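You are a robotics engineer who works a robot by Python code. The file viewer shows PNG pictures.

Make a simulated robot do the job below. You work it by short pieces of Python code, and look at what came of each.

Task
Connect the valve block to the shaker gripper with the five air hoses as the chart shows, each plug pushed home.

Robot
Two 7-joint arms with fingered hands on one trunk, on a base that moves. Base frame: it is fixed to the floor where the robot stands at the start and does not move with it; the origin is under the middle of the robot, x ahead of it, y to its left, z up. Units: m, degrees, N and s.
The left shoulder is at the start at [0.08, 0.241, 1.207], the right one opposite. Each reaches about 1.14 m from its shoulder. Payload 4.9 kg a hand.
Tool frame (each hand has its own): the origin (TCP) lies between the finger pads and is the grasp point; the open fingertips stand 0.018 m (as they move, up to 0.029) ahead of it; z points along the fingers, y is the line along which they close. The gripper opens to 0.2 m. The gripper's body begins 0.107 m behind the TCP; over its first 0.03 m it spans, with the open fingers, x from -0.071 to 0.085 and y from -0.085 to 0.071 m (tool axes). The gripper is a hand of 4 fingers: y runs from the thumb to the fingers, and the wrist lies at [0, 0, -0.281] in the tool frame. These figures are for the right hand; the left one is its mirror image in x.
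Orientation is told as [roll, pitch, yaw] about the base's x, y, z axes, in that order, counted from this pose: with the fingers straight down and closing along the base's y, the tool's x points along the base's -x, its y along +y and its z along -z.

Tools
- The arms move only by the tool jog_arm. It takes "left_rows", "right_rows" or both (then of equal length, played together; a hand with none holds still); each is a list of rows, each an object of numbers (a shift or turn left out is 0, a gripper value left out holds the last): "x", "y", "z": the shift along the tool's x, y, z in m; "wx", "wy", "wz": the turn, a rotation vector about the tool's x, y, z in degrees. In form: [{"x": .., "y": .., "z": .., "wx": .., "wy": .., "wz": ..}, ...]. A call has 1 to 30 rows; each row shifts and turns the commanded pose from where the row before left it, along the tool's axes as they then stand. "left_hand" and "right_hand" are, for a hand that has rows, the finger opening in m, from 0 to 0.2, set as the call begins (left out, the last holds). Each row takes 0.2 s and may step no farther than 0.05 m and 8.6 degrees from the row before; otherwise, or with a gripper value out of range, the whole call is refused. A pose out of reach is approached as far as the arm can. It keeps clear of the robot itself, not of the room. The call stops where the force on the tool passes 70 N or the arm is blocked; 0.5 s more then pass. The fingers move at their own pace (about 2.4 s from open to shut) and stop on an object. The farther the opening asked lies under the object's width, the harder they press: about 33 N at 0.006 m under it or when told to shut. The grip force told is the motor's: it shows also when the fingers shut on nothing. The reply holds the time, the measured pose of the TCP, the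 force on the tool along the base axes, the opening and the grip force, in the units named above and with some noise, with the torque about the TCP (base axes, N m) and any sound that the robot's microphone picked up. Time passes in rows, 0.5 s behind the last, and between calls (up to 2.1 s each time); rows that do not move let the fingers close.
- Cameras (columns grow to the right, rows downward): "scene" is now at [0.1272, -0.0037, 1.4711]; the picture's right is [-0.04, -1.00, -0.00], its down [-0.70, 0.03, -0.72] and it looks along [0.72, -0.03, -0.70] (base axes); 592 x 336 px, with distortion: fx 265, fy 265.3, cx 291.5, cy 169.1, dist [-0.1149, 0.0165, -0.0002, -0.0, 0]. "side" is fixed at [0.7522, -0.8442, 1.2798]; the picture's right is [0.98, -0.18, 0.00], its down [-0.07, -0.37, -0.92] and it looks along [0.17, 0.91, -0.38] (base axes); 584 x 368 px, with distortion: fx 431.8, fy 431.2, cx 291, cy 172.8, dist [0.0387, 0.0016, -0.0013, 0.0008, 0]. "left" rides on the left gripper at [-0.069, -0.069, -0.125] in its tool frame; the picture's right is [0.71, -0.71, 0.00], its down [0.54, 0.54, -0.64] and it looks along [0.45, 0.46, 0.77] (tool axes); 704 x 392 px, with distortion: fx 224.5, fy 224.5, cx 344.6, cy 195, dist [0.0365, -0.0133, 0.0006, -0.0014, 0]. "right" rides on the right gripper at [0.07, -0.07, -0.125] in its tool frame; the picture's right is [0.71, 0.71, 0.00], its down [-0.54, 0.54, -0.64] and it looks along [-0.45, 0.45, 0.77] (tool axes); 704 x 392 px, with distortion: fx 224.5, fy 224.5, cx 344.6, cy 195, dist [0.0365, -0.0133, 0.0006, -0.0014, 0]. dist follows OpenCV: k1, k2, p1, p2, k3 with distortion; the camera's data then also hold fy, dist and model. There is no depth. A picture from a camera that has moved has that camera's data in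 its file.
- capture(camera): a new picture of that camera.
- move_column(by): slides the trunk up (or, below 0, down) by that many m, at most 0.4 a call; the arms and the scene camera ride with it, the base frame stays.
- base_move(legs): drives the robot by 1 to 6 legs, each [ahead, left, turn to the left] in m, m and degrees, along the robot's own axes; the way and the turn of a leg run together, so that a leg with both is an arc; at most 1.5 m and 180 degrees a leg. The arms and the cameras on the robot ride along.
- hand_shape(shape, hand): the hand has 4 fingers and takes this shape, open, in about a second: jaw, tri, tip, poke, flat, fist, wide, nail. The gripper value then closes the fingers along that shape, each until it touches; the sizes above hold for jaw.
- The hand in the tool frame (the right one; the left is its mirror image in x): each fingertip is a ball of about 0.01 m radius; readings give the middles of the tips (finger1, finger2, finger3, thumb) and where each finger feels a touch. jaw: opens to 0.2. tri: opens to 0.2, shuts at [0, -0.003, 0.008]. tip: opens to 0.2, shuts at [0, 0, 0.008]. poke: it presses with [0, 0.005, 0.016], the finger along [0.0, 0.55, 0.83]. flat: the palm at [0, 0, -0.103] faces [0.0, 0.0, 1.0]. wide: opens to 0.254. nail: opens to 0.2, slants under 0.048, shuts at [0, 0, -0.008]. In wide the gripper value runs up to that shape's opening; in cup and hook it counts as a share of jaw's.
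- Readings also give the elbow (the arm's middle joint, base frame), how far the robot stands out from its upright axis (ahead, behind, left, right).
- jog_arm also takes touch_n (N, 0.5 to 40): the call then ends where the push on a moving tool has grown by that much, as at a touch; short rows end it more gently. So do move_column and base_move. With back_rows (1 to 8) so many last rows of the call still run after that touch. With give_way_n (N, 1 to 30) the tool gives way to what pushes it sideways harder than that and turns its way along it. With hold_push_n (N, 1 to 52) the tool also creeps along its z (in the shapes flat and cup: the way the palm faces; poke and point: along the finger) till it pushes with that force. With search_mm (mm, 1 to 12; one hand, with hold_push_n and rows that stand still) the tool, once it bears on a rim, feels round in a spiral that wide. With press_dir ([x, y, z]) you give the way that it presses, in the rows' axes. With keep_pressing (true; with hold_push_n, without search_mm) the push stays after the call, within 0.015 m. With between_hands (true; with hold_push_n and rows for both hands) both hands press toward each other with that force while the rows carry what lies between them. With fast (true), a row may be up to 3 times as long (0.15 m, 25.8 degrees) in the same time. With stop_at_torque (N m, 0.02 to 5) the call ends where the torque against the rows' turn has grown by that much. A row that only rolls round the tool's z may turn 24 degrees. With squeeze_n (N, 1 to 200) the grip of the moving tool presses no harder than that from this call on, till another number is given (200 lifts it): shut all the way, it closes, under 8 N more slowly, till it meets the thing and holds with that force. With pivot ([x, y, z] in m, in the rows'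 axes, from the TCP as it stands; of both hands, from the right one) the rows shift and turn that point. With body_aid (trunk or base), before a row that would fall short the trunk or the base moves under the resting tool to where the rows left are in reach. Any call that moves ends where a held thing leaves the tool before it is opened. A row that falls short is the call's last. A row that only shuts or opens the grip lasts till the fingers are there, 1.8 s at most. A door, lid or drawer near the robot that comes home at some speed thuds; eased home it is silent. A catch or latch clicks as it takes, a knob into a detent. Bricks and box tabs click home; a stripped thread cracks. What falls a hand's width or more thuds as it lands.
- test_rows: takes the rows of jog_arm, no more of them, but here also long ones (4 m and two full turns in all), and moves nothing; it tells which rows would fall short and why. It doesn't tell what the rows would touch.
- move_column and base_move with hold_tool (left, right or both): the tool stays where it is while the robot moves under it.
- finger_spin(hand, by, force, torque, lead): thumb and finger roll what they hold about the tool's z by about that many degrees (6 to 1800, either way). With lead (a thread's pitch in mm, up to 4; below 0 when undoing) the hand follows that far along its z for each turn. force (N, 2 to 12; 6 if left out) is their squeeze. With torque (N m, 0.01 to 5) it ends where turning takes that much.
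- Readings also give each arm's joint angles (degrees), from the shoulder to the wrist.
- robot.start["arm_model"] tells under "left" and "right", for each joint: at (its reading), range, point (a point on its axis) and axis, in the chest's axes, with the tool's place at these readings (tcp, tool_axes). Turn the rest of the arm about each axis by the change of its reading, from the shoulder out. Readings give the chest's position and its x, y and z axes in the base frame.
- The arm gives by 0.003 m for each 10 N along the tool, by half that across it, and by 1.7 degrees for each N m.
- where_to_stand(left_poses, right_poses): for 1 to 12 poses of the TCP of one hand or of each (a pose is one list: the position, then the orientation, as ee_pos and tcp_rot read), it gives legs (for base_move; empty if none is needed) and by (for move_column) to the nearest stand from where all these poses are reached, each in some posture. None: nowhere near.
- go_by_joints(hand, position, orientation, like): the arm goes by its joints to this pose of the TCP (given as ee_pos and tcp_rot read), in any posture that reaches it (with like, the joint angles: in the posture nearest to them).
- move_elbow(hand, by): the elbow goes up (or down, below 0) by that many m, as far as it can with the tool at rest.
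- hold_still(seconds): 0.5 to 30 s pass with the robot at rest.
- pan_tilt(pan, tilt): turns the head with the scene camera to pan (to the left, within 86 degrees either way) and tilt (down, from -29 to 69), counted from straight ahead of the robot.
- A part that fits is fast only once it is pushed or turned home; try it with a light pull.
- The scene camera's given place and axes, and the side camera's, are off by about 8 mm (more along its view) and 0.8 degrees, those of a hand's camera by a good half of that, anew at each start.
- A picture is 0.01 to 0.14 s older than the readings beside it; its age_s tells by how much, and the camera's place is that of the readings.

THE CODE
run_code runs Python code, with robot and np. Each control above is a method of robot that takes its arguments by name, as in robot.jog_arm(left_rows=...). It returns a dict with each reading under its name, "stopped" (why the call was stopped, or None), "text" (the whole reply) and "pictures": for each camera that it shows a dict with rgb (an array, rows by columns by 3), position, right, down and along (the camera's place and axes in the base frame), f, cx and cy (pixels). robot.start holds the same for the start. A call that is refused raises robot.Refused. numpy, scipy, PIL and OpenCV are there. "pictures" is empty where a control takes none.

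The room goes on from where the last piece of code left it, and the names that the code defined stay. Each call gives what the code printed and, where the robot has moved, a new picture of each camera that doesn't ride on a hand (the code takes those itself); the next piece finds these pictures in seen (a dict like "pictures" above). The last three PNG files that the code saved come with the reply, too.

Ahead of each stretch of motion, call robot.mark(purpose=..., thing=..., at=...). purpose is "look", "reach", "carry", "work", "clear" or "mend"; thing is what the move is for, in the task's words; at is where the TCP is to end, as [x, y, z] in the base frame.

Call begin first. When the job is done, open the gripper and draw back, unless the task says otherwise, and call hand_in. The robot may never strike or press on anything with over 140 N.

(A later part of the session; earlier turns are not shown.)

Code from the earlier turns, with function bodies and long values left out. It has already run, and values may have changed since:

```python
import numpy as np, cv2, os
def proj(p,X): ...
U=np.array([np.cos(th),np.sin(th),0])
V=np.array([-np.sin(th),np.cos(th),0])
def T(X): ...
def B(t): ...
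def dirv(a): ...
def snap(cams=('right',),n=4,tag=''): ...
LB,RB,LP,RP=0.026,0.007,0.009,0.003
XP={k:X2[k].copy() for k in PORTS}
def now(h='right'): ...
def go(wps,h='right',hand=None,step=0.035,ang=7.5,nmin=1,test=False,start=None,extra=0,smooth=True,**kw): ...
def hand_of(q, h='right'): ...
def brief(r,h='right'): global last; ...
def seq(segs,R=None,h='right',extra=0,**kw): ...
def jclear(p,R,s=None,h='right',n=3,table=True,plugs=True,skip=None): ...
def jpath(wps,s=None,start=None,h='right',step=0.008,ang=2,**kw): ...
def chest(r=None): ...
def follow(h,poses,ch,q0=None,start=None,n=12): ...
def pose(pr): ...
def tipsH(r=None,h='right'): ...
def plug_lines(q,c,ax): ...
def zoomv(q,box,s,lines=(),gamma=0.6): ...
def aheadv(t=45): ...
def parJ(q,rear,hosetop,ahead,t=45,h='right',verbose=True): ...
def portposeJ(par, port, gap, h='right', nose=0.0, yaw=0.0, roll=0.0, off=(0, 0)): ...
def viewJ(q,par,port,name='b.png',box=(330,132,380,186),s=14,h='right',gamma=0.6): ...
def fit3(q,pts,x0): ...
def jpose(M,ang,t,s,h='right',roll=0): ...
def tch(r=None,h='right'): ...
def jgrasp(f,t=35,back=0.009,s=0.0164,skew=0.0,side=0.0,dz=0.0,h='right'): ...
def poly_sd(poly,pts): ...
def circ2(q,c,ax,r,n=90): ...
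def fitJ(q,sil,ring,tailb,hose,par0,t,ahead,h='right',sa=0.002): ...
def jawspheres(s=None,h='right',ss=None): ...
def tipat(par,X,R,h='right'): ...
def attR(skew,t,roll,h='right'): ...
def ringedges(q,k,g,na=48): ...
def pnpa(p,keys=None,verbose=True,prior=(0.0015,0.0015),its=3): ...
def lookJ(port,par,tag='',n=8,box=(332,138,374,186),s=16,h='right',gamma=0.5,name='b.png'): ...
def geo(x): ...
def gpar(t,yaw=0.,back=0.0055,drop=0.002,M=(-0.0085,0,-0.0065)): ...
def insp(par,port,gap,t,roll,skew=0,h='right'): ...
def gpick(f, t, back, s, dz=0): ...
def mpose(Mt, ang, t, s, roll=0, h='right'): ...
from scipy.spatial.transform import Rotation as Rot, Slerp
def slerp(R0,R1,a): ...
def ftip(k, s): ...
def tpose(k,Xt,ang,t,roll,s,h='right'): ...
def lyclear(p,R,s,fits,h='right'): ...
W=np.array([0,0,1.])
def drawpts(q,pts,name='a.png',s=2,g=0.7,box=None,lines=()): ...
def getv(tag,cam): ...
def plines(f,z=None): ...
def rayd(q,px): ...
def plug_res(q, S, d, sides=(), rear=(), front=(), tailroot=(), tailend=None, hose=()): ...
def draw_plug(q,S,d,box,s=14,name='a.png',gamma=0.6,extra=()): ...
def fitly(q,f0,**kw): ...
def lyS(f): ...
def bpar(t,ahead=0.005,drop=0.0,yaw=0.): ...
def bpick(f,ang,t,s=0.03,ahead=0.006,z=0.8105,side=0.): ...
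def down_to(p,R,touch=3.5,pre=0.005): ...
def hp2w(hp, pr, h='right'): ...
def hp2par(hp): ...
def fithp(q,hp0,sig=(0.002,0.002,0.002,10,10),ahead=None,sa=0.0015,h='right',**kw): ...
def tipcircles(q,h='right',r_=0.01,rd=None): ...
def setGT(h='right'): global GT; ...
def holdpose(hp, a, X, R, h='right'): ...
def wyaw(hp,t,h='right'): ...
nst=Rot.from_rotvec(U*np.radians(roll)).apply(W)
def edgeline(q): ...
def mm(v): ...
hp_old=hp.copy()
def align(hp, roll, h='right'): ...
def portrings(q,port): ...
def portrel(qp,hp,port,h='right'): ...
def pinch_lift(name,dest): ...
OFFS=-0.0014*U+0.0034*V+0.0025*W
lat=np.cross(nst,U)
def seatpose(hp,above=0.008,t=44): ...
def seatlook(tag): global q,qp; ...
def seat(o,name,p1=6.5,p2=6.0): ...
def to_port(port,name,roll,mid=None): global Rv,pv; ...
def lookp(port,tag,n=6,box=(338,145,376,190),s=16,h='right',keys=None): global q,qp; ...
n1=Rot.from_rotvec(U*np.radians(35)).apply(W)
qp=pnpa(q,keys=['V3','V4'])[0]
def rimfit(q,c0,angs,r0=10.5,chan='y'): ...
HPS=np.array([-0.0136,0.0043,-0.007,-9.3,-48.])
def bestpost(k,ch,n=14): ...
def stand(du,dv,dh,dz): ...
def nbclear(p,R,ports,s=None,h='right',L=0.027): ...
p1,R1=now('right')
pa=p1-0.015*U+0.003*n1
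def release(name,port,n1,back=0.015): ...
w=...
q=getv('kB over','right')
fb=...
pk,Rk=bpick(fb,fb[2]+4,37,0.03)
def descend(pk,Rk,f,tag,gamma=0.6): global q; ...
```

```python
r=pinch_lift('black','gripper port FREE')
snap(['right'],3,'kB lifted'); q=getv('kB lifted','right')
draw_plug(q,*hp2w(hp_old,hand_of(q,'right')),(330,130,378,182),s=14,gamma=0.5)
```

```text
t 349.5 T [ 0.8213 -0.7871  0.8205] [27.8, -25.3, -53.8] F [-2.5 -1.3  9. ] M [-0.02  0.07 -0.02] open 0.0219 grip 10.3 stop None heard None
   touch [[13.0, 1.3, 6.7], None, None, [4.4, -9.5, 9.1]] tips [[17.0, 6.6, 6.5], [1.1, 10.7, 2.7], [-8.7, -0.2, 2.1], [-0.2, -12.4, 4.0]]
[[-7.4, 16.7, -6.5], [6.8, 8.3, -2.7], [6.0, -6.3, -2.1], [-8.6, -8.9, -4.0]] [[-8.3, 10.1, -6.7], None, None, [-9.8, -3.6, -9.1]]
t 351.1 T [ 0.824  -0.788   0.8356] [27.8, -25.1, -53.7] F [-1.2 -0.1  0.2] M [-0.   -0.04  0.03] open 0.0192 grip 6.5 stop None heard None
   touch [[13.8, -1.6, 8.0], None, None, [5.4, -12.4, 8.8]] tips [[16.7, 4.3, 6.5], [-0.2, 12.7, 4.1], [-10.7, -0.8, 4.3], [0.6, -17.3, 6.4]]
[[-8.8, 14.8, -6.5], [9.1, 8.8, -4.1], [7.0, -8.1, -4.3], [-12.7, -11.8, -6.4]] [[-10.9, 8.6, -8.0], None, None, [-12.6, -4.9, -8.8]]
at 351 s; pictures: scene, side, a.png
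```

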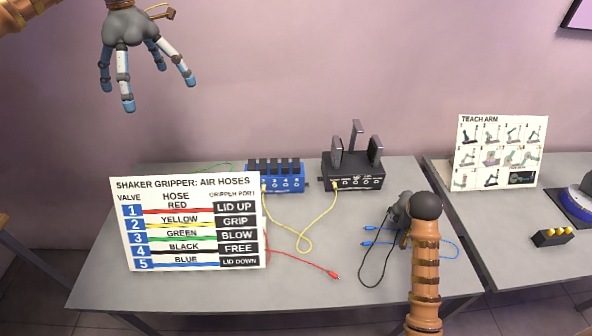

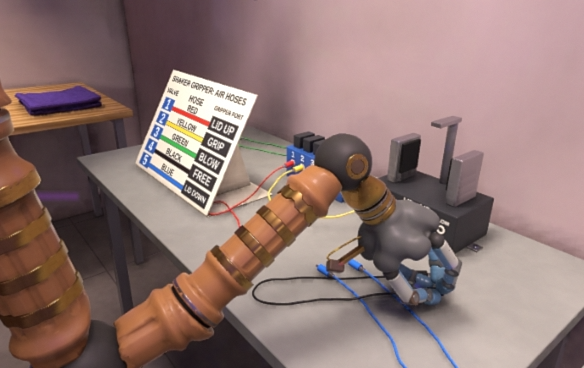

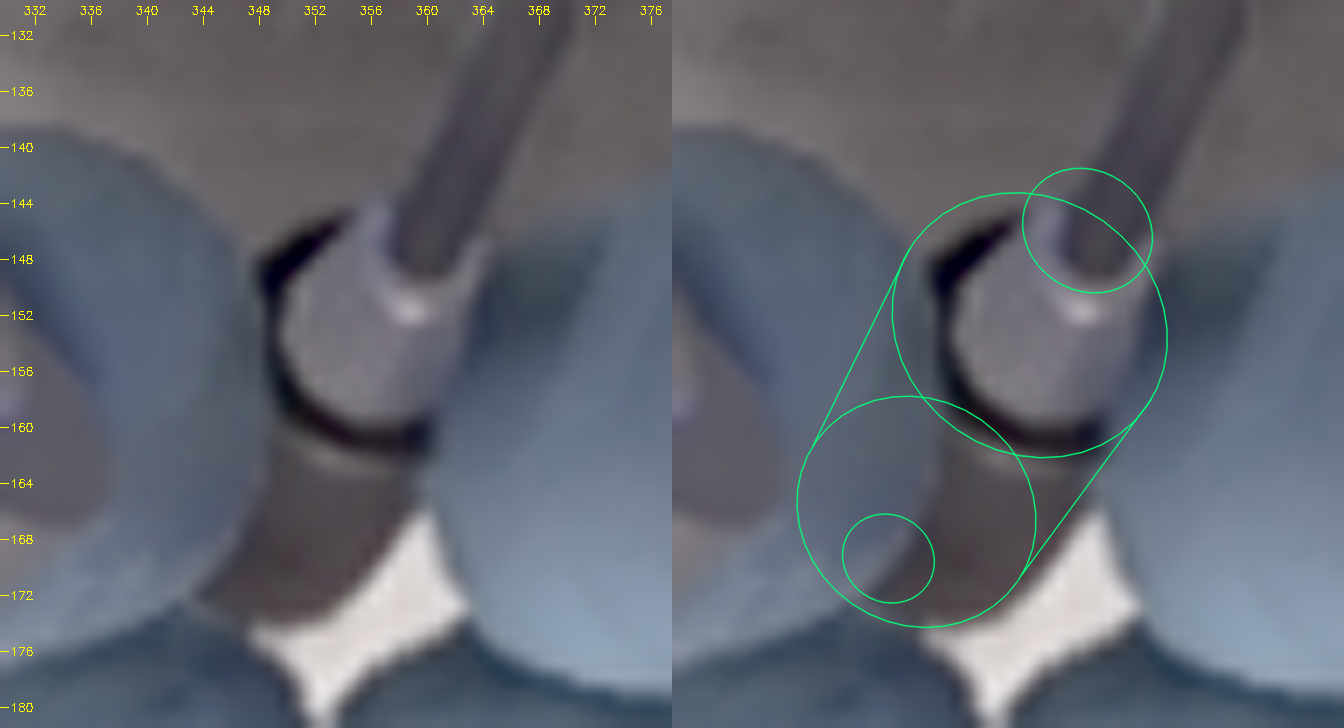

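```python
HPW=np.array([-0.0179,0.0029,-0.0112,-12.5,-36.]); hp=HPW.copy(); setGT()
EV=B([0.9625,-0.4365,0.8875]); EG=B([0.9631,-0.7375,0.8864]); E0=EG
def edgeline(q):
    e=T(E0); return [np.array(proj(q,np.array([E0,E0+0.08*U]))).reshape(-1,2),np.array(proj(q,np.array([E0-0.085*W,E0,E0+0.13*V]))).reshape(-1,2)]
pst,Rst=seatpose(hp,above=0.009)
p1,R1=now('right')
w=[(B([0.845,-0.785,0.872]),slerp(R1,Rst,0.3)),(B([0.915,-0.768,0.912]),slerp(R1,Rst,0.88)),(pst-0.014*U,Rst),(pst,Rst)]
print(T(pst),jpath(w,None)); print(follow('right',w,chest())[-1])
robot.mark(purpose='carry',thing='black hose plug to the gripper base edge, to seat it in the fingers',at=pst.tolist())
r=go(w,step=0.02,ang=6,extra=1)
print(np.round(tipsH(),1).tolist(),tch())
o=seatlook('kB seat pre')
drawpts(qp,[E0]+[XP[k] for k in XP if k[0]=='G'],name='b.png')
```

```text
[ 0.9718 -0.7609  0.913 ] [(13.2, 'base', 'LR2', 0.97), (17.1, 'table', 'LR2', 0.03), (34.2, 'jawR', 'LL2', 1.0), (52.4, 'padR', 'LL2', 1.0), (141.6, 'lid', 'UL1', 1.0)]
(np.float64(0.0), 41, [56, 29, -35, 86, 72, -73, -54], [(108, 'table', 'fore'), (254, 'base', 'fore')], array([ 0.4 , -0.79,  0.93]))
t 355.0 stop None | T [ 0.9728 -0.7592  0.9143] rpy [64.9, 4.2, -22.9] F [-0.3 -0.1 -0.2] M [-0.01 -0.04  0.01] open 0.0182 grip 3.9 q [56.2, 28.0, -34.4, 87.3, 71.3, -73.4, -53.1] elb [ 0.4  -0.78  0.93] {'right_touch': [[0.014, -0.0031, 0.009], None, None, [0.0058, -0.0122, 0.0095]], "right joints allow a turn about the tool's z of": [230.0, -120.0]}
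 settled [ 0.971  -0.7601  0.9151] err [-0.7  0.9  2.1] [-0.23 -0.2  -0.2 ]
[[-8.8, 14.8, -6.5], [10.5, 10.3, -6.0], [8.8, -8.6, -5.2], [-13.1, -12.9, -7.3]] [[-12.1, 7.7, -9.0], None, None, [-12.7, -4.5, -9.5]]
arcs {'G4': 27, 'G5': 48} shift [-0.2  2.  -2.3] [-0.02 -0.02  0.06] rms mm 0.08 radii 9.16 5.05
pinch u 0.9711 above 0.0099 lateral 0.0014
at 355 s; pictures: scene, side, a.png, b.png
```

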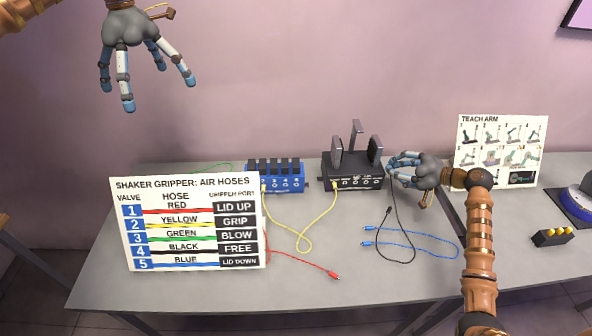

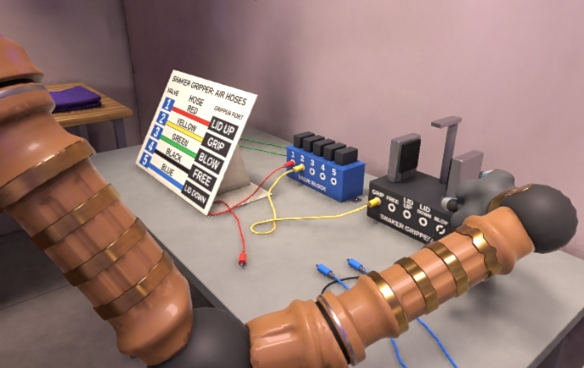

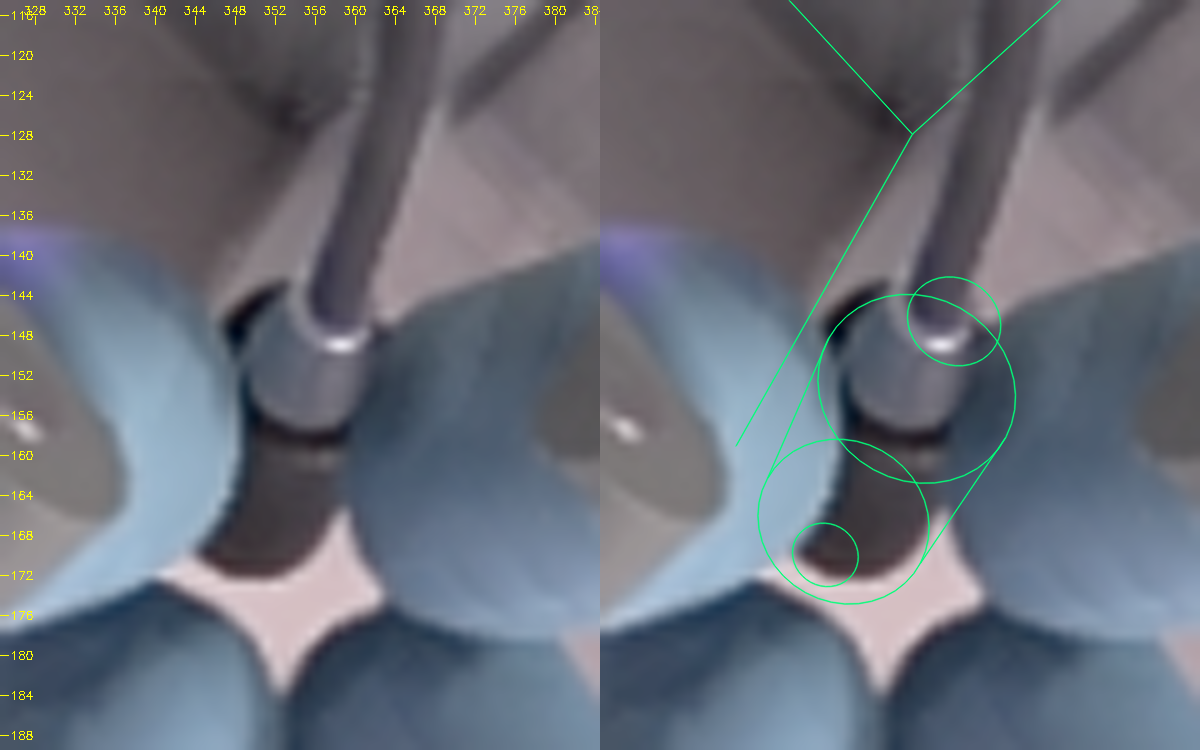

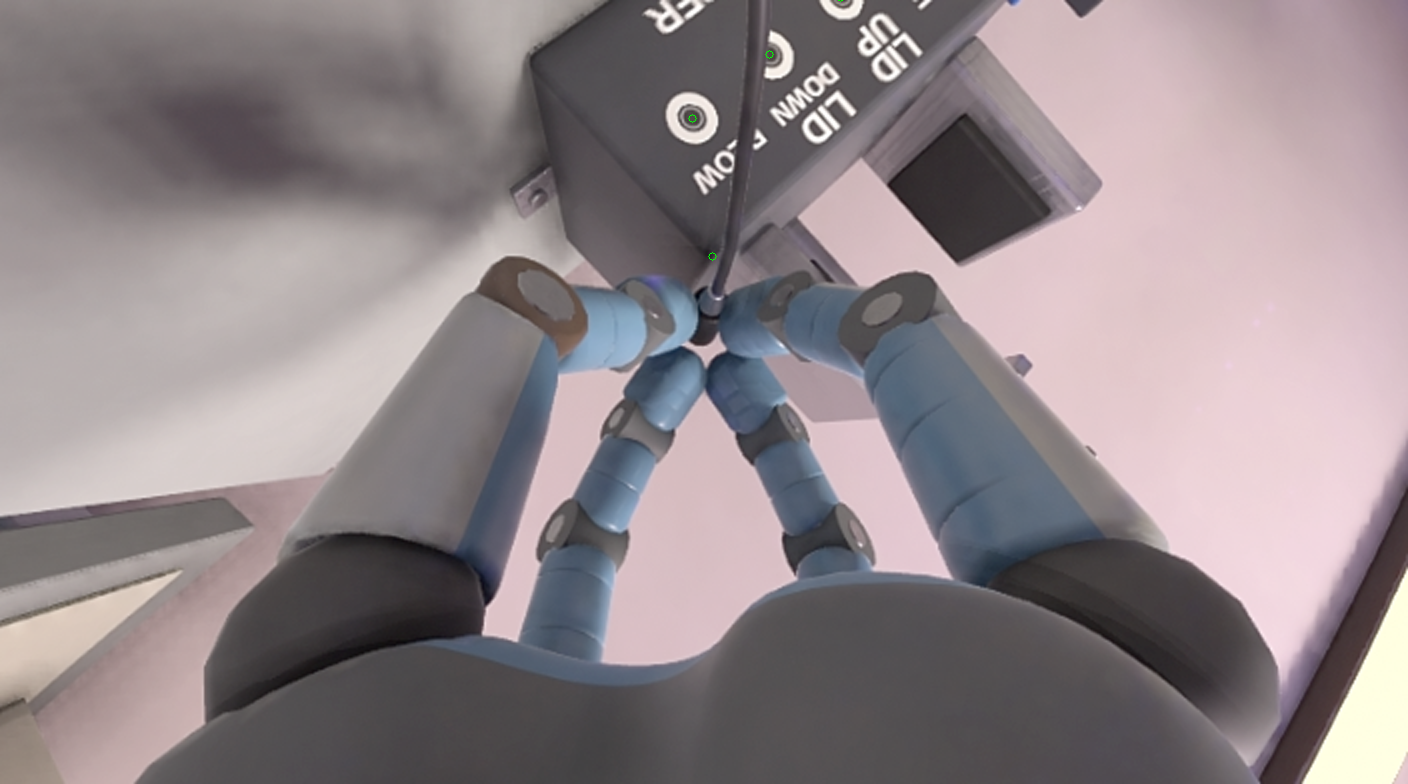

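```python
def seat(o,name,p1=6.0,p2=2.5):
    robot.mark(purpose='work',thing=name+' hose plug, pressed deeper between the fingertips on the block edge',at=(now('right')[0]-(o[1]+0.006)*nst).tolist())
    r=seq([(mm((0.971-o[0])*U-(o[2]-0.0002)*lat-(o[1]-0.0025)*nst),2),(mm(-(0.0033+p1/1000)*nst),4)],touch_n=14)
    print(np.round(tipsH(),1).tolist(),tch(),'Fn %.1f'%np.dot(r['right_force'],nst))
    if r['stopped'] or np.dot(r['right_force'],nst)<2.0: print('CHECK'); return False
    r=seq([(mm(-p2/1000*nst),3)],squeeze_n=3,touch_n=16)
    print(np.round(tipsH(),1).tolist(),tch(),'Fn %.1f'%np.dot(r['right_force'],nst))
    return True
ok=seat(o,'black')
o2=seatlook('kB seat 2')
draw_plug(qp,*hp2w(HPS,hand_of(qp,'right')),(325,130,385,190),s=11,extra=edgeline(qp),gamma=0.5)
```

```text
t 356.0 T [ 0.9721 -0.7569  0.911 ] [64.9, 4.2, -22.9] F [-0.9 -1.9  0. ] M [-0.04 -0.    0.  ] open 0.0173 grip 0.1 stop stopped in row 3 (right hand): the held thing left the tool; the commanded pose is now the measured one heard None
   touch [None, None, None, [6.7, -18.8, 12.6]] tips [[19.1, -1.0, 9.1], [0.1, 17.9, 7.8], [-16.9, -0.2, 8.0], [-0.6, -20.5, 7.0]]
[[-14.2, 12.8, -9.1], [12.6, 12.7, -7.8], [11.8, -12.1, -8.0], [-14.1, -14.9, -7.0]] [None, None, None, [-18.0, -8.6, -12.6]] Fn 1.3
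CHECK
arcs {'G4': 48, 'G5': 32} shift [-0.3  1.1 -1.3] [-0.03 -0.02  0.09] rms mm 0.09 radii 9.15 5.08
pinch u 0.9697 above 0.0062 lateral -0.0008
at 356 s; pictures: scene, side, a.png
```

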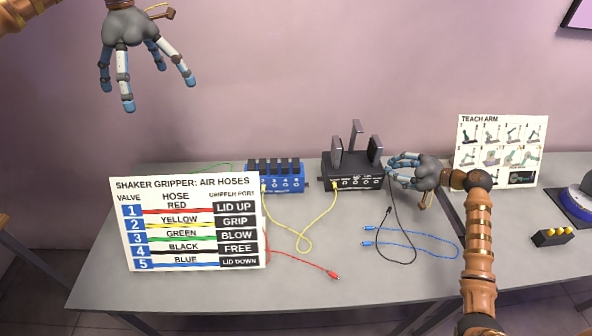

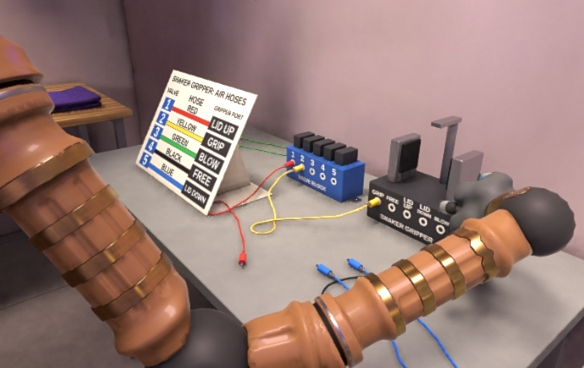

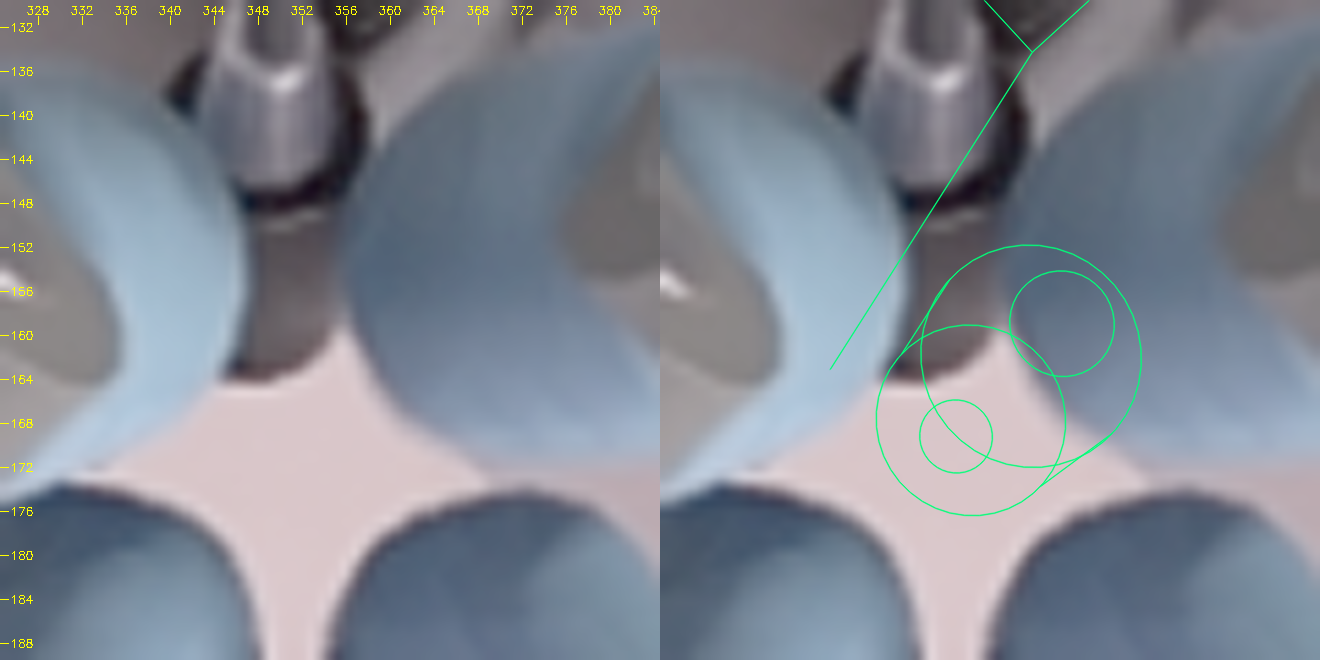

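```python
snap(['right'],8,'kB caught'); q=getv('kB caught','right'); qp=pnpa(q)[0]
hpc=fithp(q,np.array([-0.023,-0.002,-0.015,-3,-32]),sig=(0.004,0.004,0.004,15,15),rear=[(339.7,138),(342.5,134.5),(357.8,141),(356.5,136),(349,148.7),(354,147)],front=[(345,164),(349,164.2),(353,162),(355.3,158.5)],sides=[(356.3,150)],tailroot=[(342.5,140),(349.5,146.4),(355.2,141)],tailend=(349.5,132))
pr=hand_of(qp,'right'); S,d=hp2w(hpc,pr)
def rel(X): return np.round((T(X)-T(E0))*1000,1)
print('shoulder',rel(S),'front',rel(S+LB*d),'d',np.round(T(d),2))
for nm,tp in zip(['f1','f2','f3','th'],last['right_fingertips']): print(nm,rel(pr[0]+pr[1]@np.array(tp)))
print('touch',rel(pr[0]+pr[1]@np.array(last['right_touch'][3])))
draw_plug(qp,S,d,(320,110,385,180),s=10,extra=edgeline(qp),gamma=0.5)
```

```text
arcs {'G4': 48, 'G5': 33} shift [-0.4  1.  -1.2] [-0.02 -0.01  0.07] rms mm 0.12 radii 9.15 5.09
hp [-20.8  -2.2 -25.1  -2.2 -32.1] sd [1.  0.1 2.1 0.7 0.8] | pinch ahead of shoulder -3.4, axis below tip line 18.0 | world yaw -2.8 pitch 14.4 rms 0.23
shoulder [10.8 -3.8 -2.5] front [35.9 -4.9  3.9] d [ 0.97 -0.04  0.25]
f1 [ 1.9 -5.4 18.5]
f2 [ 20.  -16.8  34.7]
f3 [ 23.9 -33.8  17.1]
th [  5.4 -26.1   0.4]
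touch [  5.3 -16.8   0.1]
at 357 s; pictures: a.png
```

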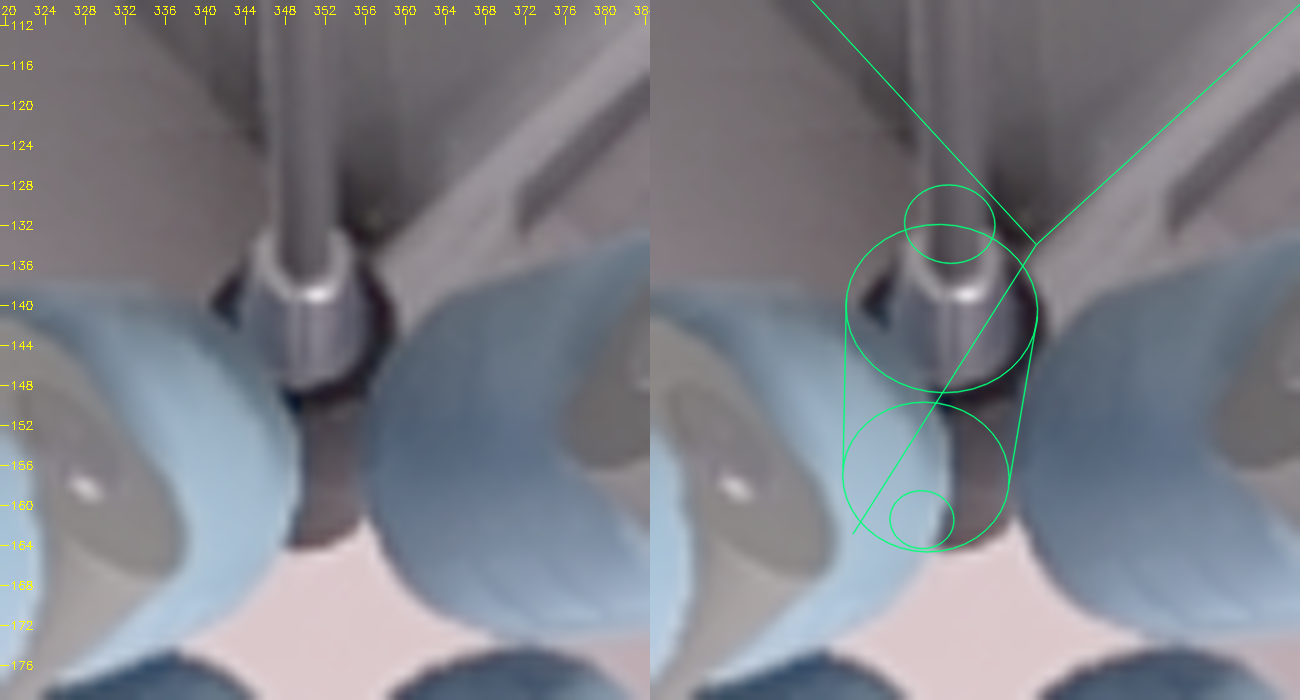

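```python
import inspect
o=snap(('right','scene','side'),4,'kB rec0')
q=getv('kB rec0','right')
print(type(q), q.keys() if hasattr(q,'keys') else None)
from PIL import Image
im=zoomv(q,(300,110,420,200),9)
print(type(im))
r=now(); print(type(r))
print(r)
```

```text
<class 'dict'> dict_keys(['position', 'right', 'down', 'along', 'f', 'cx', 'cy', 'fy', 'dist', 'model', 'age_s', 'rgb', 'spread', 'cam', 'tag', 'read'])
<class 'numpy.ndarray'>
<class 'tuple'>
(array([ 1.2135, -0.2056,  0.9101]), array([[-0.9184,  0.2279,  0.3236],
       [ 0.3886,  0.364 ,  0.8465],
       [ 0.0752,  0.9031, -0.4228]]))
at 357 s; pictures: none, as the robot has not moved
```

```python
Image.fromarray(zoomv(q,(300,110,420,200),9)).save('a.png')
Image.fromarray(q['rgb'].astype(np.uint8)).resize((1408,784),Image.LANCZOS).save('b.png')
qs=getv('kB rec0','side')
Image.fromarray(qs['rgb'].astype(np.uint8)).resize((1168,736),Image.LANCZOS).save('c.png')
print(q['read'].keys() if hasattr(q['read'],'keys') else q['read'])
print(q['read'].get('text') if hasattr(q['read'],'get') else '')
```

```text
dict_keys(['stopped', 'text', 'time_s', 'left_ee_pos', 'left_tcp_rot', 'left_force', 'left_moment', 'left_opening', 'left_gripper_force', 'left_shape', 'left_fingertips', 'left_joint angles', 'left_elbow', 'right_ee_pos', 'right_tcp_rot', 'right_force', 'right_moment', 'right_opening', 'right_gripper_force', 'right_shape', 'right_fingertips', 'right_touch', 'right_joint angles', 'right_elbow', "right joints allow a turn about the tool's z of", 'trunk travel left (down, up)', 'robot x, y, heading', 'stands out', 'chest position', 'chest axes', 'head pan, tilt', 'stopped in row 3 (right hand)', 'pictures'])
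time_s: 356.0
left_ee_pos: [0.8277, 0.4255, 1.2772]
left_tcp_rot: [0.2, 0.1, 28.6]
left_force: [0.0, 0.2, -0.2]
left_moment: [-0.01, 0.01, -0.01]
left_opening: 0.1999
left_gripper_force: 0.0
left_shape: jaw
left_fingertips: [[-0.1101, 0.0001, 0.0074], [-0.0005, 0.1102, 0.0073], [0.1102, -0.0002, 0.0078], [0.0007, -0.1093, 0.0078]]
left_joint angles: [45.9, 106.4, -78.0, 75.7, -76.6, 105.2, -56.7]
left_elbow: [0.4224, 0.4163, 1.4421]
right_ee_pos: [1.2151, -0.2035, 0.911]
right_tcp_rot: [64.9, 4.2, -22.9]
right_force: [0.1, -2.1, 0.0]
right_moment: [-0.03, -0.02, 0.0]
right_opening: 0.0173
right_gripper_force: 0.1
right_shape: jaw
right_fingertips: [[0.0191, -0.001, 0.0091], [0.0001, 0.0179, 0.0078], [-0.0169, -0.0002, 0.008], [-0.0006, -0.0205, 0.007]]
right_touch: [-, -, -, [0.0067, -0.0188, 0.0126]]
right_joint angles: [56.1, 27.6, -34.4, 87.3, 71.1, -73.3, -53.4]
right_elbow: [0.7205, -0.4985, 0.9299]
right joints allow a turn about the tool's z of: [230.0, -120.0]
trunk travel left (down, up): [-0.327, 0.513]
robot x, y, heading: [0.314, -0.2329, 28.6]
stands out: [0.886, 0.3, 0.597, 0.636]
chest position: [0.3201, -0.2329, 1.3086]
chest axes: [[0.878, 0.4786, -0.0047], [-0.4786, 0.878, 0.0002], [0.0042, 0.0021, 1.0]]
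head pan, tilt: [-2.1, 43.8]
stopped in row 3 (right hand): the held thing left the tool; the commanded pose is now the measured one
at 357 s; pictures: a.png, b.png, c.png
```

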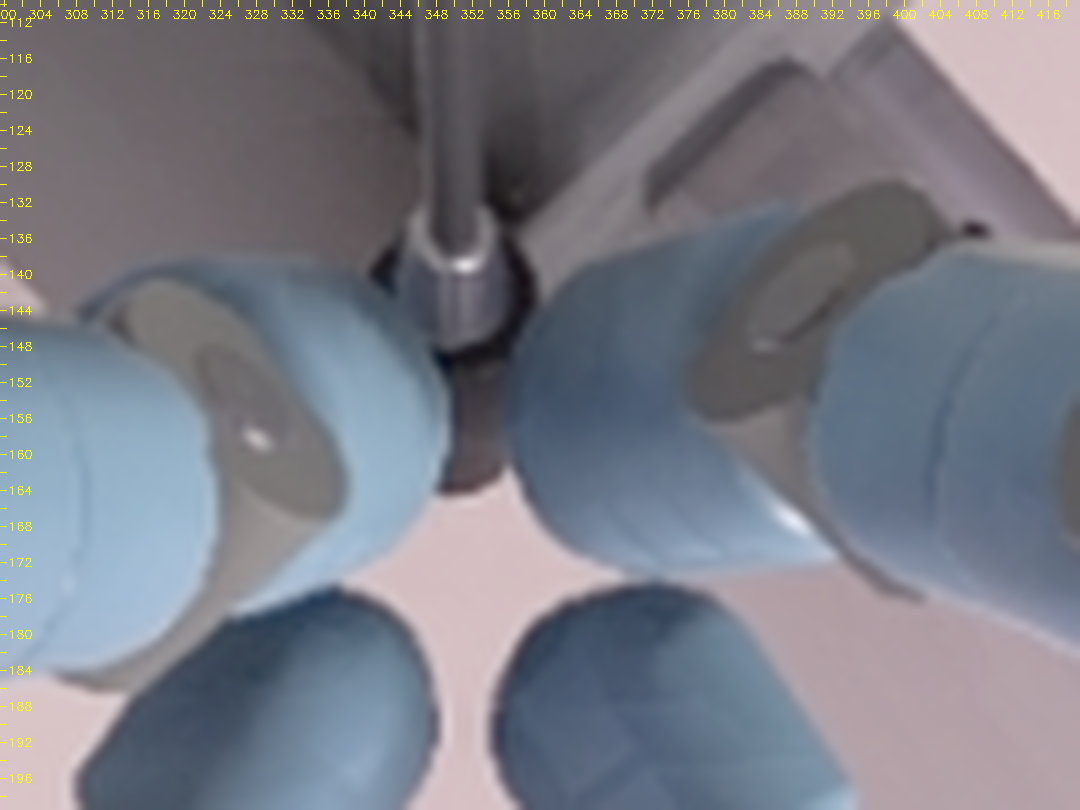

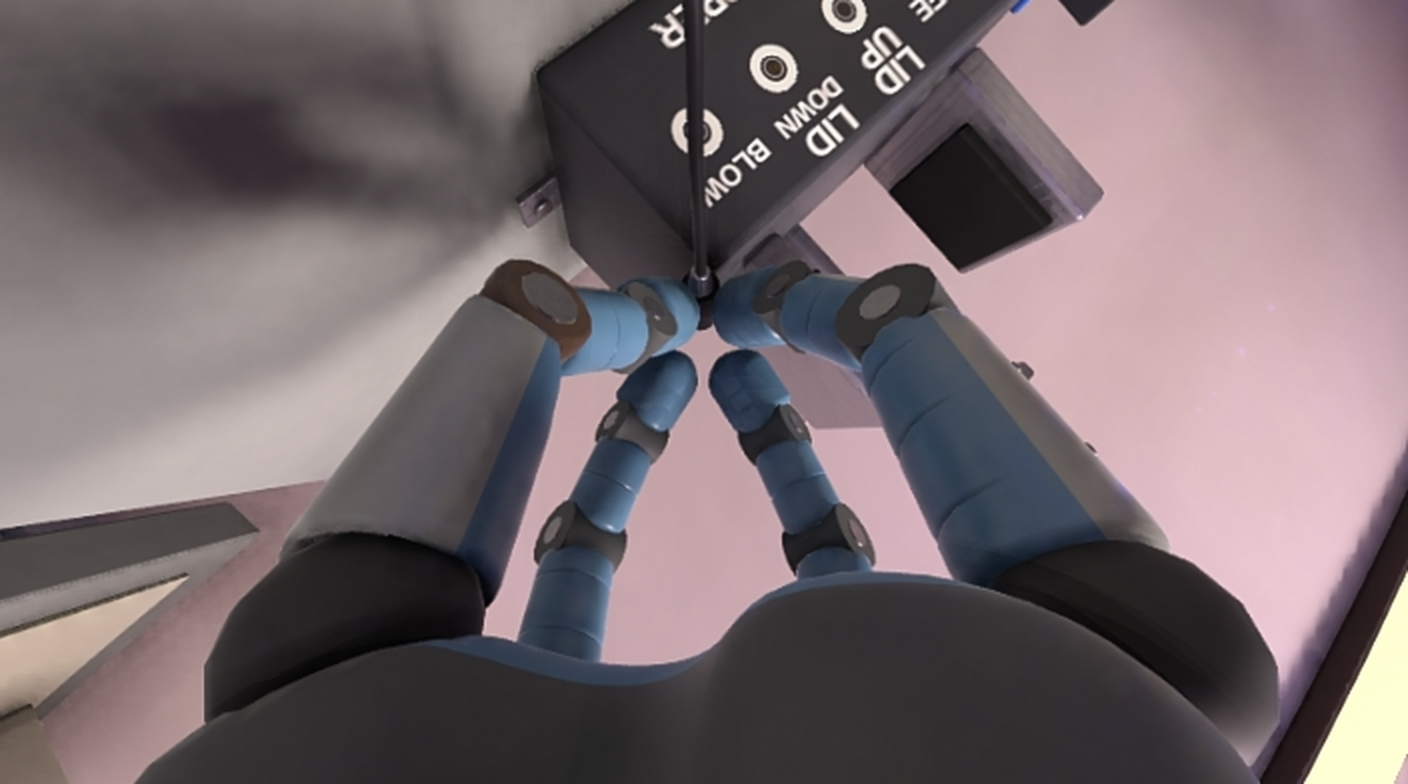

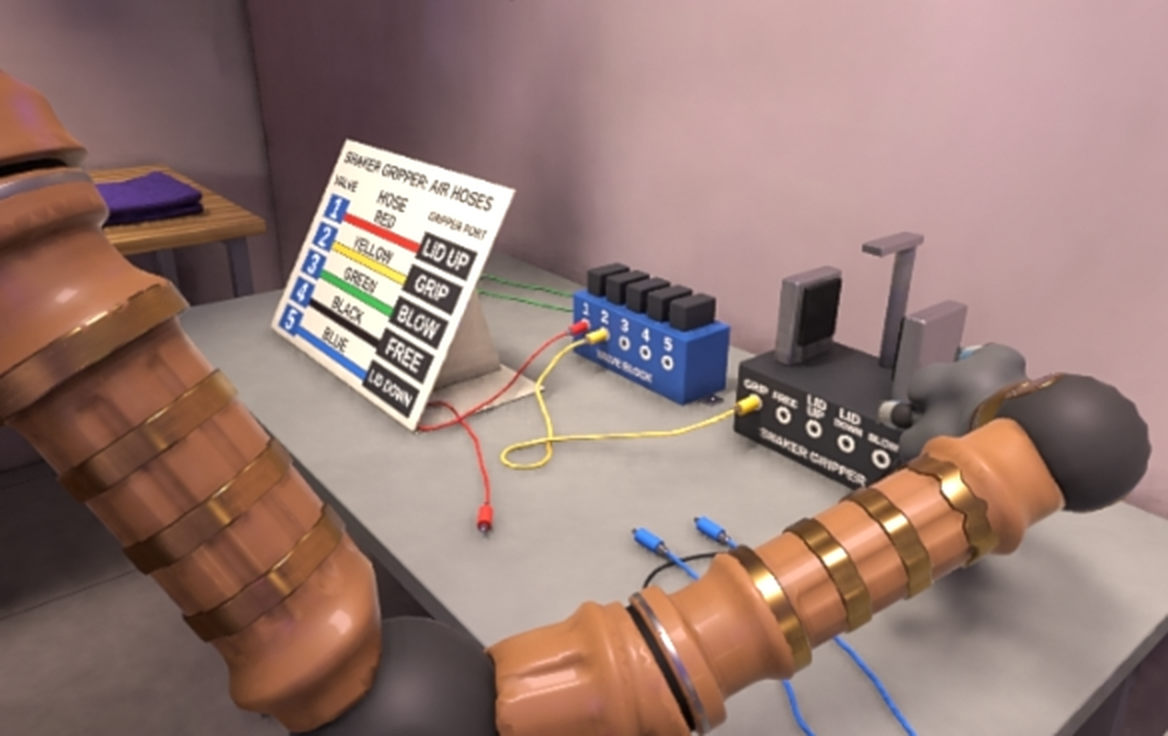

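```python
print(RB,LB,LP,U,V)
p1,R1=now('right')
rd=q['read']
tc=p1+R1@np.array([0.0067,-0.0188,0.0126]); th=p1+R1@np.array(rd['right_fingertips'][3]); f1=p1+R1@np.array(rd['right_fingertips'][0])
nn=(tc-th)/np.linalg.norm(tc-th)
Pc=tc+RB*nn
print('n',T(nn),'Pc rel E',mm(Pc-EG-OFFS),'th',mm(th-EG-OFFS),'f1',mm(f1-EG-OFFS))
```

```text
0.007 0.026 0.009 [0.8796 0.4756 0.    ] [-0.4756  0.8796  0.    ]
n [-0.0069  0.9995 -0.0303] Pc rel E (np.float64(5.345691385106998), np.float64(-8.287364315885235), np.float64(-0.7858449827548553)) th (np.float64(5.458341338776267), np.float64(-24.635729900602332), np.float64(-0.289668529868723)) f1 (np.float64(1.9134065391188744), np.float64(-3.9275151029632833), np.float64(17.913443214034377))
at 357 s; pictures: none, as the robot has not moved
```

```python
def arcrows(p0,R0,P,rv,shift,N):
    rows=[]; p,R=p0.copy(),R0.copy()
    for i in range(1,N+1):
        Q=Rot.from_rotvec(np.array(rv)*i/N,degrees=True).as_matrix()
        pn=P+Q@(p0-P)+np.array(shift)*i/N; Rn=Q@R0
        t=R.T@(pn-p); w=Rot.from_matrix(R.T@Rn).as_rotvec(degrees=True)
        rows.append(dict(x=float(t[0]),y=float(t[1]),z=float(t[2]),wx=float(w[0]),wy=float(w[1]),wz=float(w[2]))); p,R=pn,Rn
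    return rows,p,R
def relE(r=None):
    p,R=now('right'); rd=r
    out={}
    for nm,i in (('f1',0),('f2',1),('f3',2),('th',3)):
        out[nm]=np.round(np.array(mm(p+R@np.array(rd['right_fingertips'][i])-E0-OFFS),float),1).tolist()
    return out
ax=U*np.cos(np.radians(7))+W*np.sin(np.radians(7))
rows,pe,Re=arcrows(p1,R1,Pc,25*ax,-0.0072*W+0.002*U+0.001*V,10)
print(robot.test_rows(right_rows=rows)['text'])
print(T(pe),jclear(pe,Re,None,n=6))
pdv=R1.T@(V*np.cos(np.radians(12))-W*np.sin(np.radians(12)))
print(pdv, T(Re@pdv))
```

```text
every row is in reach
right fingertips at the last pose, as now bent (base frame): [[1.207, -0.196, 0.9], [1.231, -0.2, 0.91], [1.239, -0.205, 0.887], [1.217, -0.201, 0.878]]
[ 0.9727 -0.7647  0.8944] [(8.8, 'base', 'LR2'), (33.4, 'table', 'LR0'), (39.0, 'jawR', 'LL2'), (58.2, 'padR', 'LL2'), (149.8, 'post', 'LL2'), (166.5, 'lid', 'LL2')]
[0.7459 0.0194 0.6657] [-0.0527  0.9737  0.2216]
at 357 s; pictures: scene, side
```

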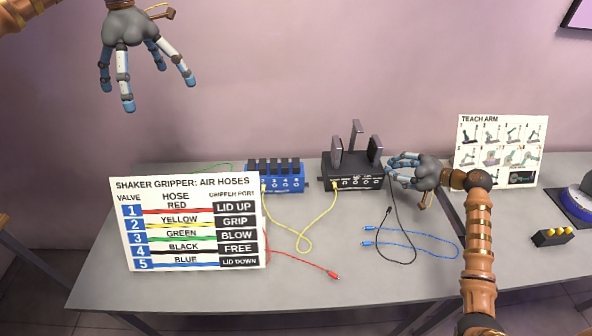

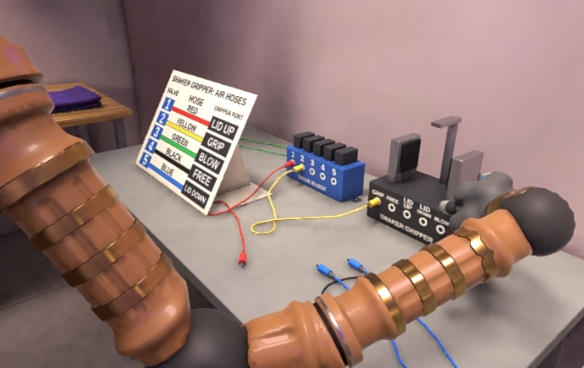

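```python
robot.mark(purpose='mend',thing='black hose plug, caged between the fingertips at the gripper side',at=pe.tolist())
pdv=R1.T@(V*np.cos(np.radians(18))-W*np.sin(np.radians(18)))
r=robot.jog_arm(right_rows=rows,hold_push_n=4,press_dir=pdv.tolist())
brief(r,'right'); print(r['stopped']); print(relE(r),r['right_touch'],r['right_fingertips'])
snap(['right'],3,'kB rec1'); q=getv('kB rec1','right')
Image.fromarray(zoomv(q,(300,110,420,200),9)).save('a.png')
Image.fromarray(q['rgb'].astype(np.uint8)).resize((1408,784),Image.LANCZOS).save('b.png')
```

```text
t 359.4 T [ 0.9749 -0.7623  0.8932] [82.0, 22.7, -15.8] F [ 0.5 -5.5  0. ] M [-0.05 -0.03  0.03] open 0.0156 grip 0.0 stop None heard None
   touch [[15.7, -5.4, 12.3], None, None, [6.4, -15.1, 12.1]] tips [[17.9, 1.5, 8.3], [0.1, 17.9, 7.8], [-16.9, -0.2, 8.0], [-0.6, -18.5, 8.2]]
None
{'f1': [5.8, -11.6, 12.5], 'f2': [23.3, -26.2, 20.7], 'f3': [28.0, -33.9, -2.4], 'th': [10.6, -20.2, -12.9]} [[0.0157, -0.0054, 0.0123], None, None, [0.0064, -0.0151, 0.0121]] [[0.0179, 0.0015, 0.0083], [0.0001, 0.0179, 0.0078], [-0.0169, -0.0002, 0.008], [-0.0006, -0.0185, 0.0082]]
at 359 s; pictures: scene, side, a.png, b.png
```

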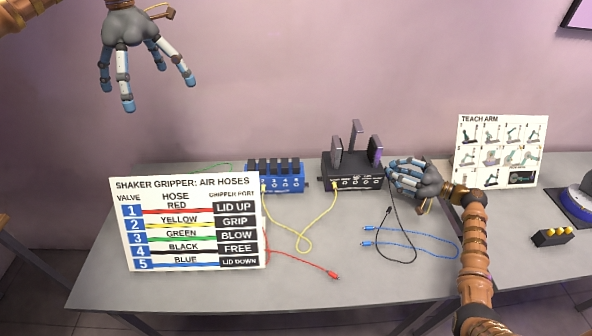

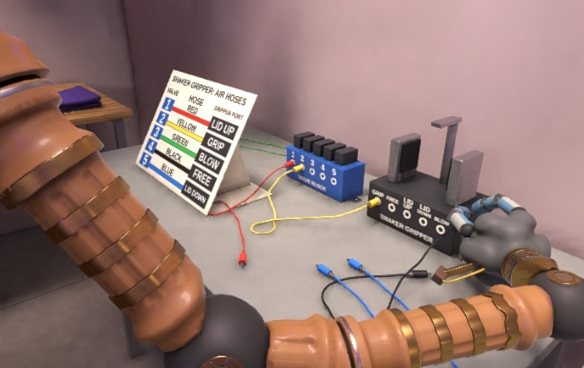

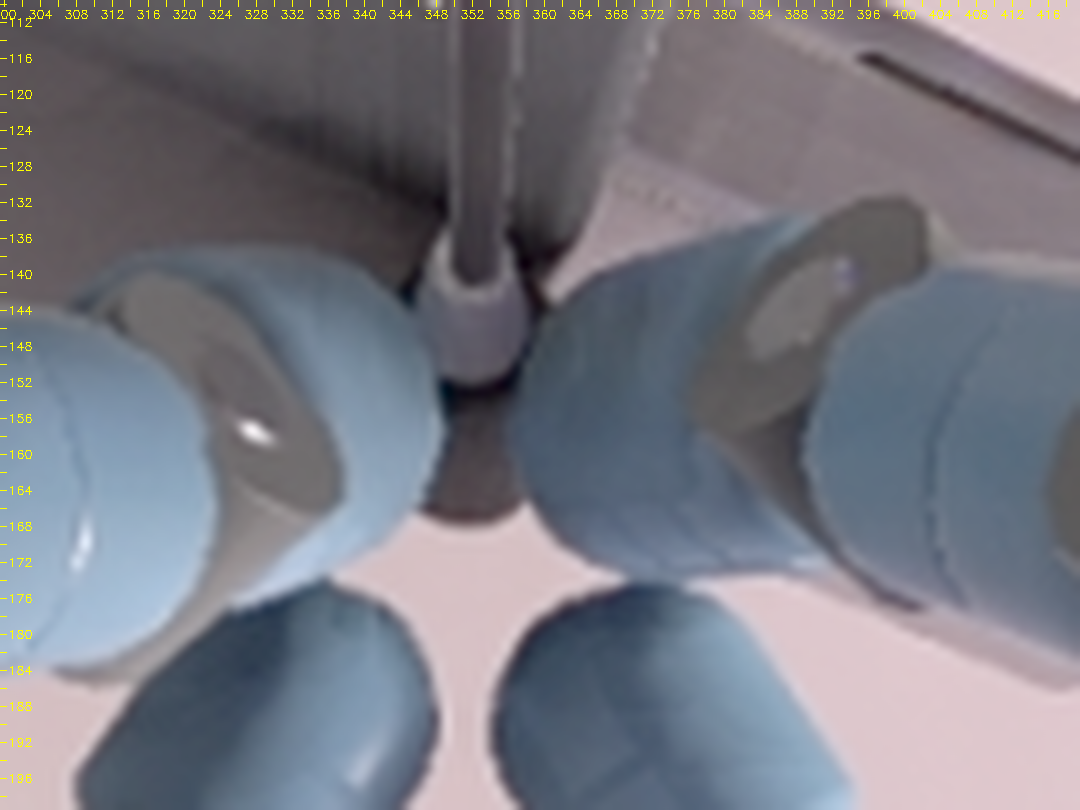

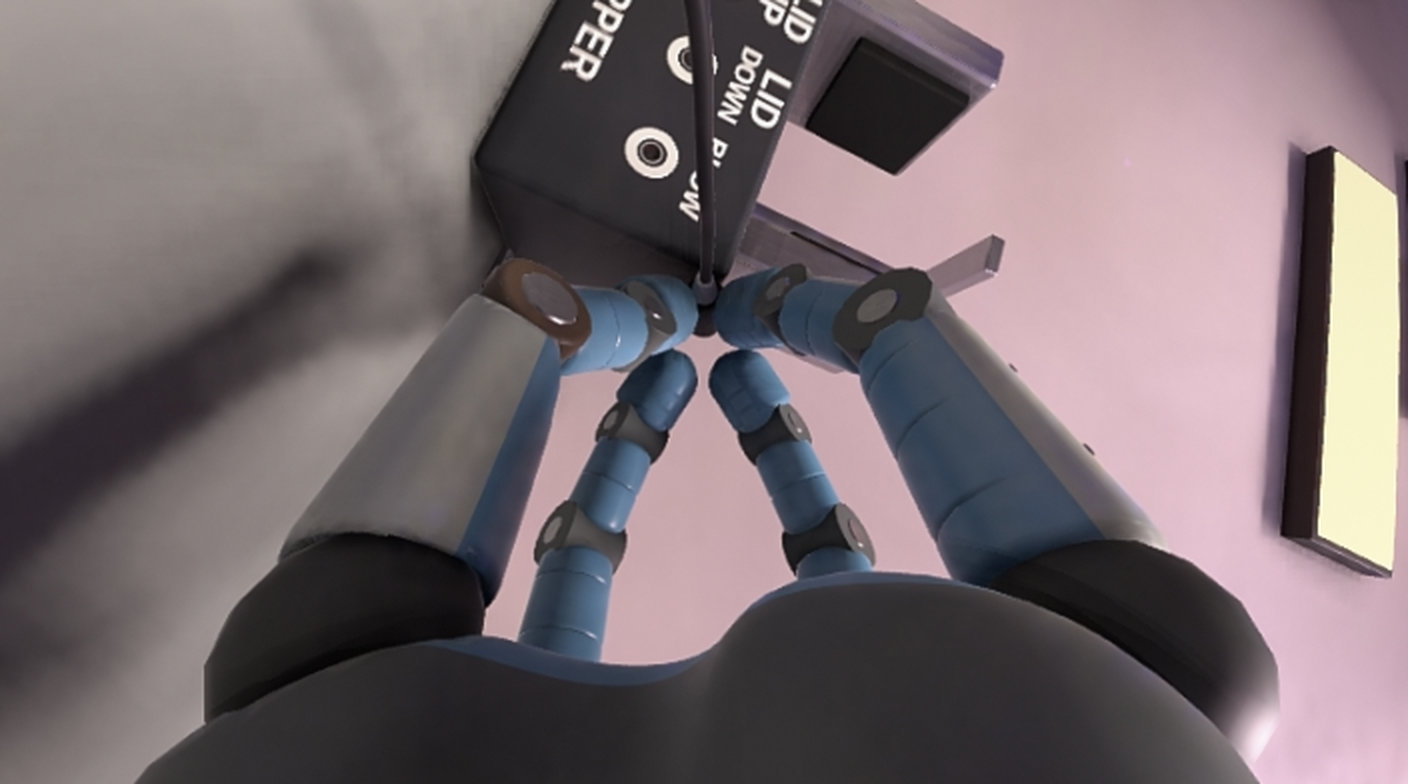

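```python
def pcen(r):
    out=[]
    for i in (0,3):
        t=r['right_touch'][i]
        if t is None or isinstance(t,str): continue
        c=np.array(r['right_fingertips'][i]); t=np.array(t); n=(t-c)/np.linalg.norm(t-c); out.append(t+RB*n)
    if not out: return None
    P=np.mean(out,0); m=(np.array(r['right_fingertips'][0])+np.array(r['right_fingertips'][3]))/2
    p,R=now('right')
    return np.round(np.array(mm(p+R@P-E0-OFFS),float),1), np.round(np.array(mm(R@(P-m)),float),1)
p2,R2=now('right')
dn=V*np.cos(np.radians(12))-W*np.sin(np.radians(12))
r=seq([(mm(0.0015*dn),2)],extra=2,right_hand=0.0205,hold_push_n=6,press_dir=(R2.T@dn).tolist())
print(relE(r),pcen(r))
snap(['right'],2,'kB rec2'); q=getv('kB rec2','right')
Image.fromarray(zoomv(q,(300,110,420,200),9)).save('a.png')
```

```text
t 361.0 T [ 0.9756 -0.7579  0.8925] [82.0, 22.6, -15.9] F [-0.1 -4.3 -1.8] M [-0.07  0.02  0.01] open 0.021 grip 0.0 stop None heard None
   touch [[15.3, -6.2, 8.3], None, None, [5.6, -16.3, 8.8]] tips [[21.6, 0.0, 8.2], [-0.1, 20.4, 8.2], [-20.3, -0.2, 7.8], [-0.1, -20.9, 8.5]]
{'f1': [5.3, -4.3, 10.9], 'f2': [27.1, -21.7, 21.2], 'f3': [32.6, -31.6, -5.3], 'th': [12.1, -14.6, -16.6]} (array([ 8.6, -9. , -3.9]), array([-0.1,  0.4, -1. ]))
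at 361 s; pictures: scene, side, a.png
```

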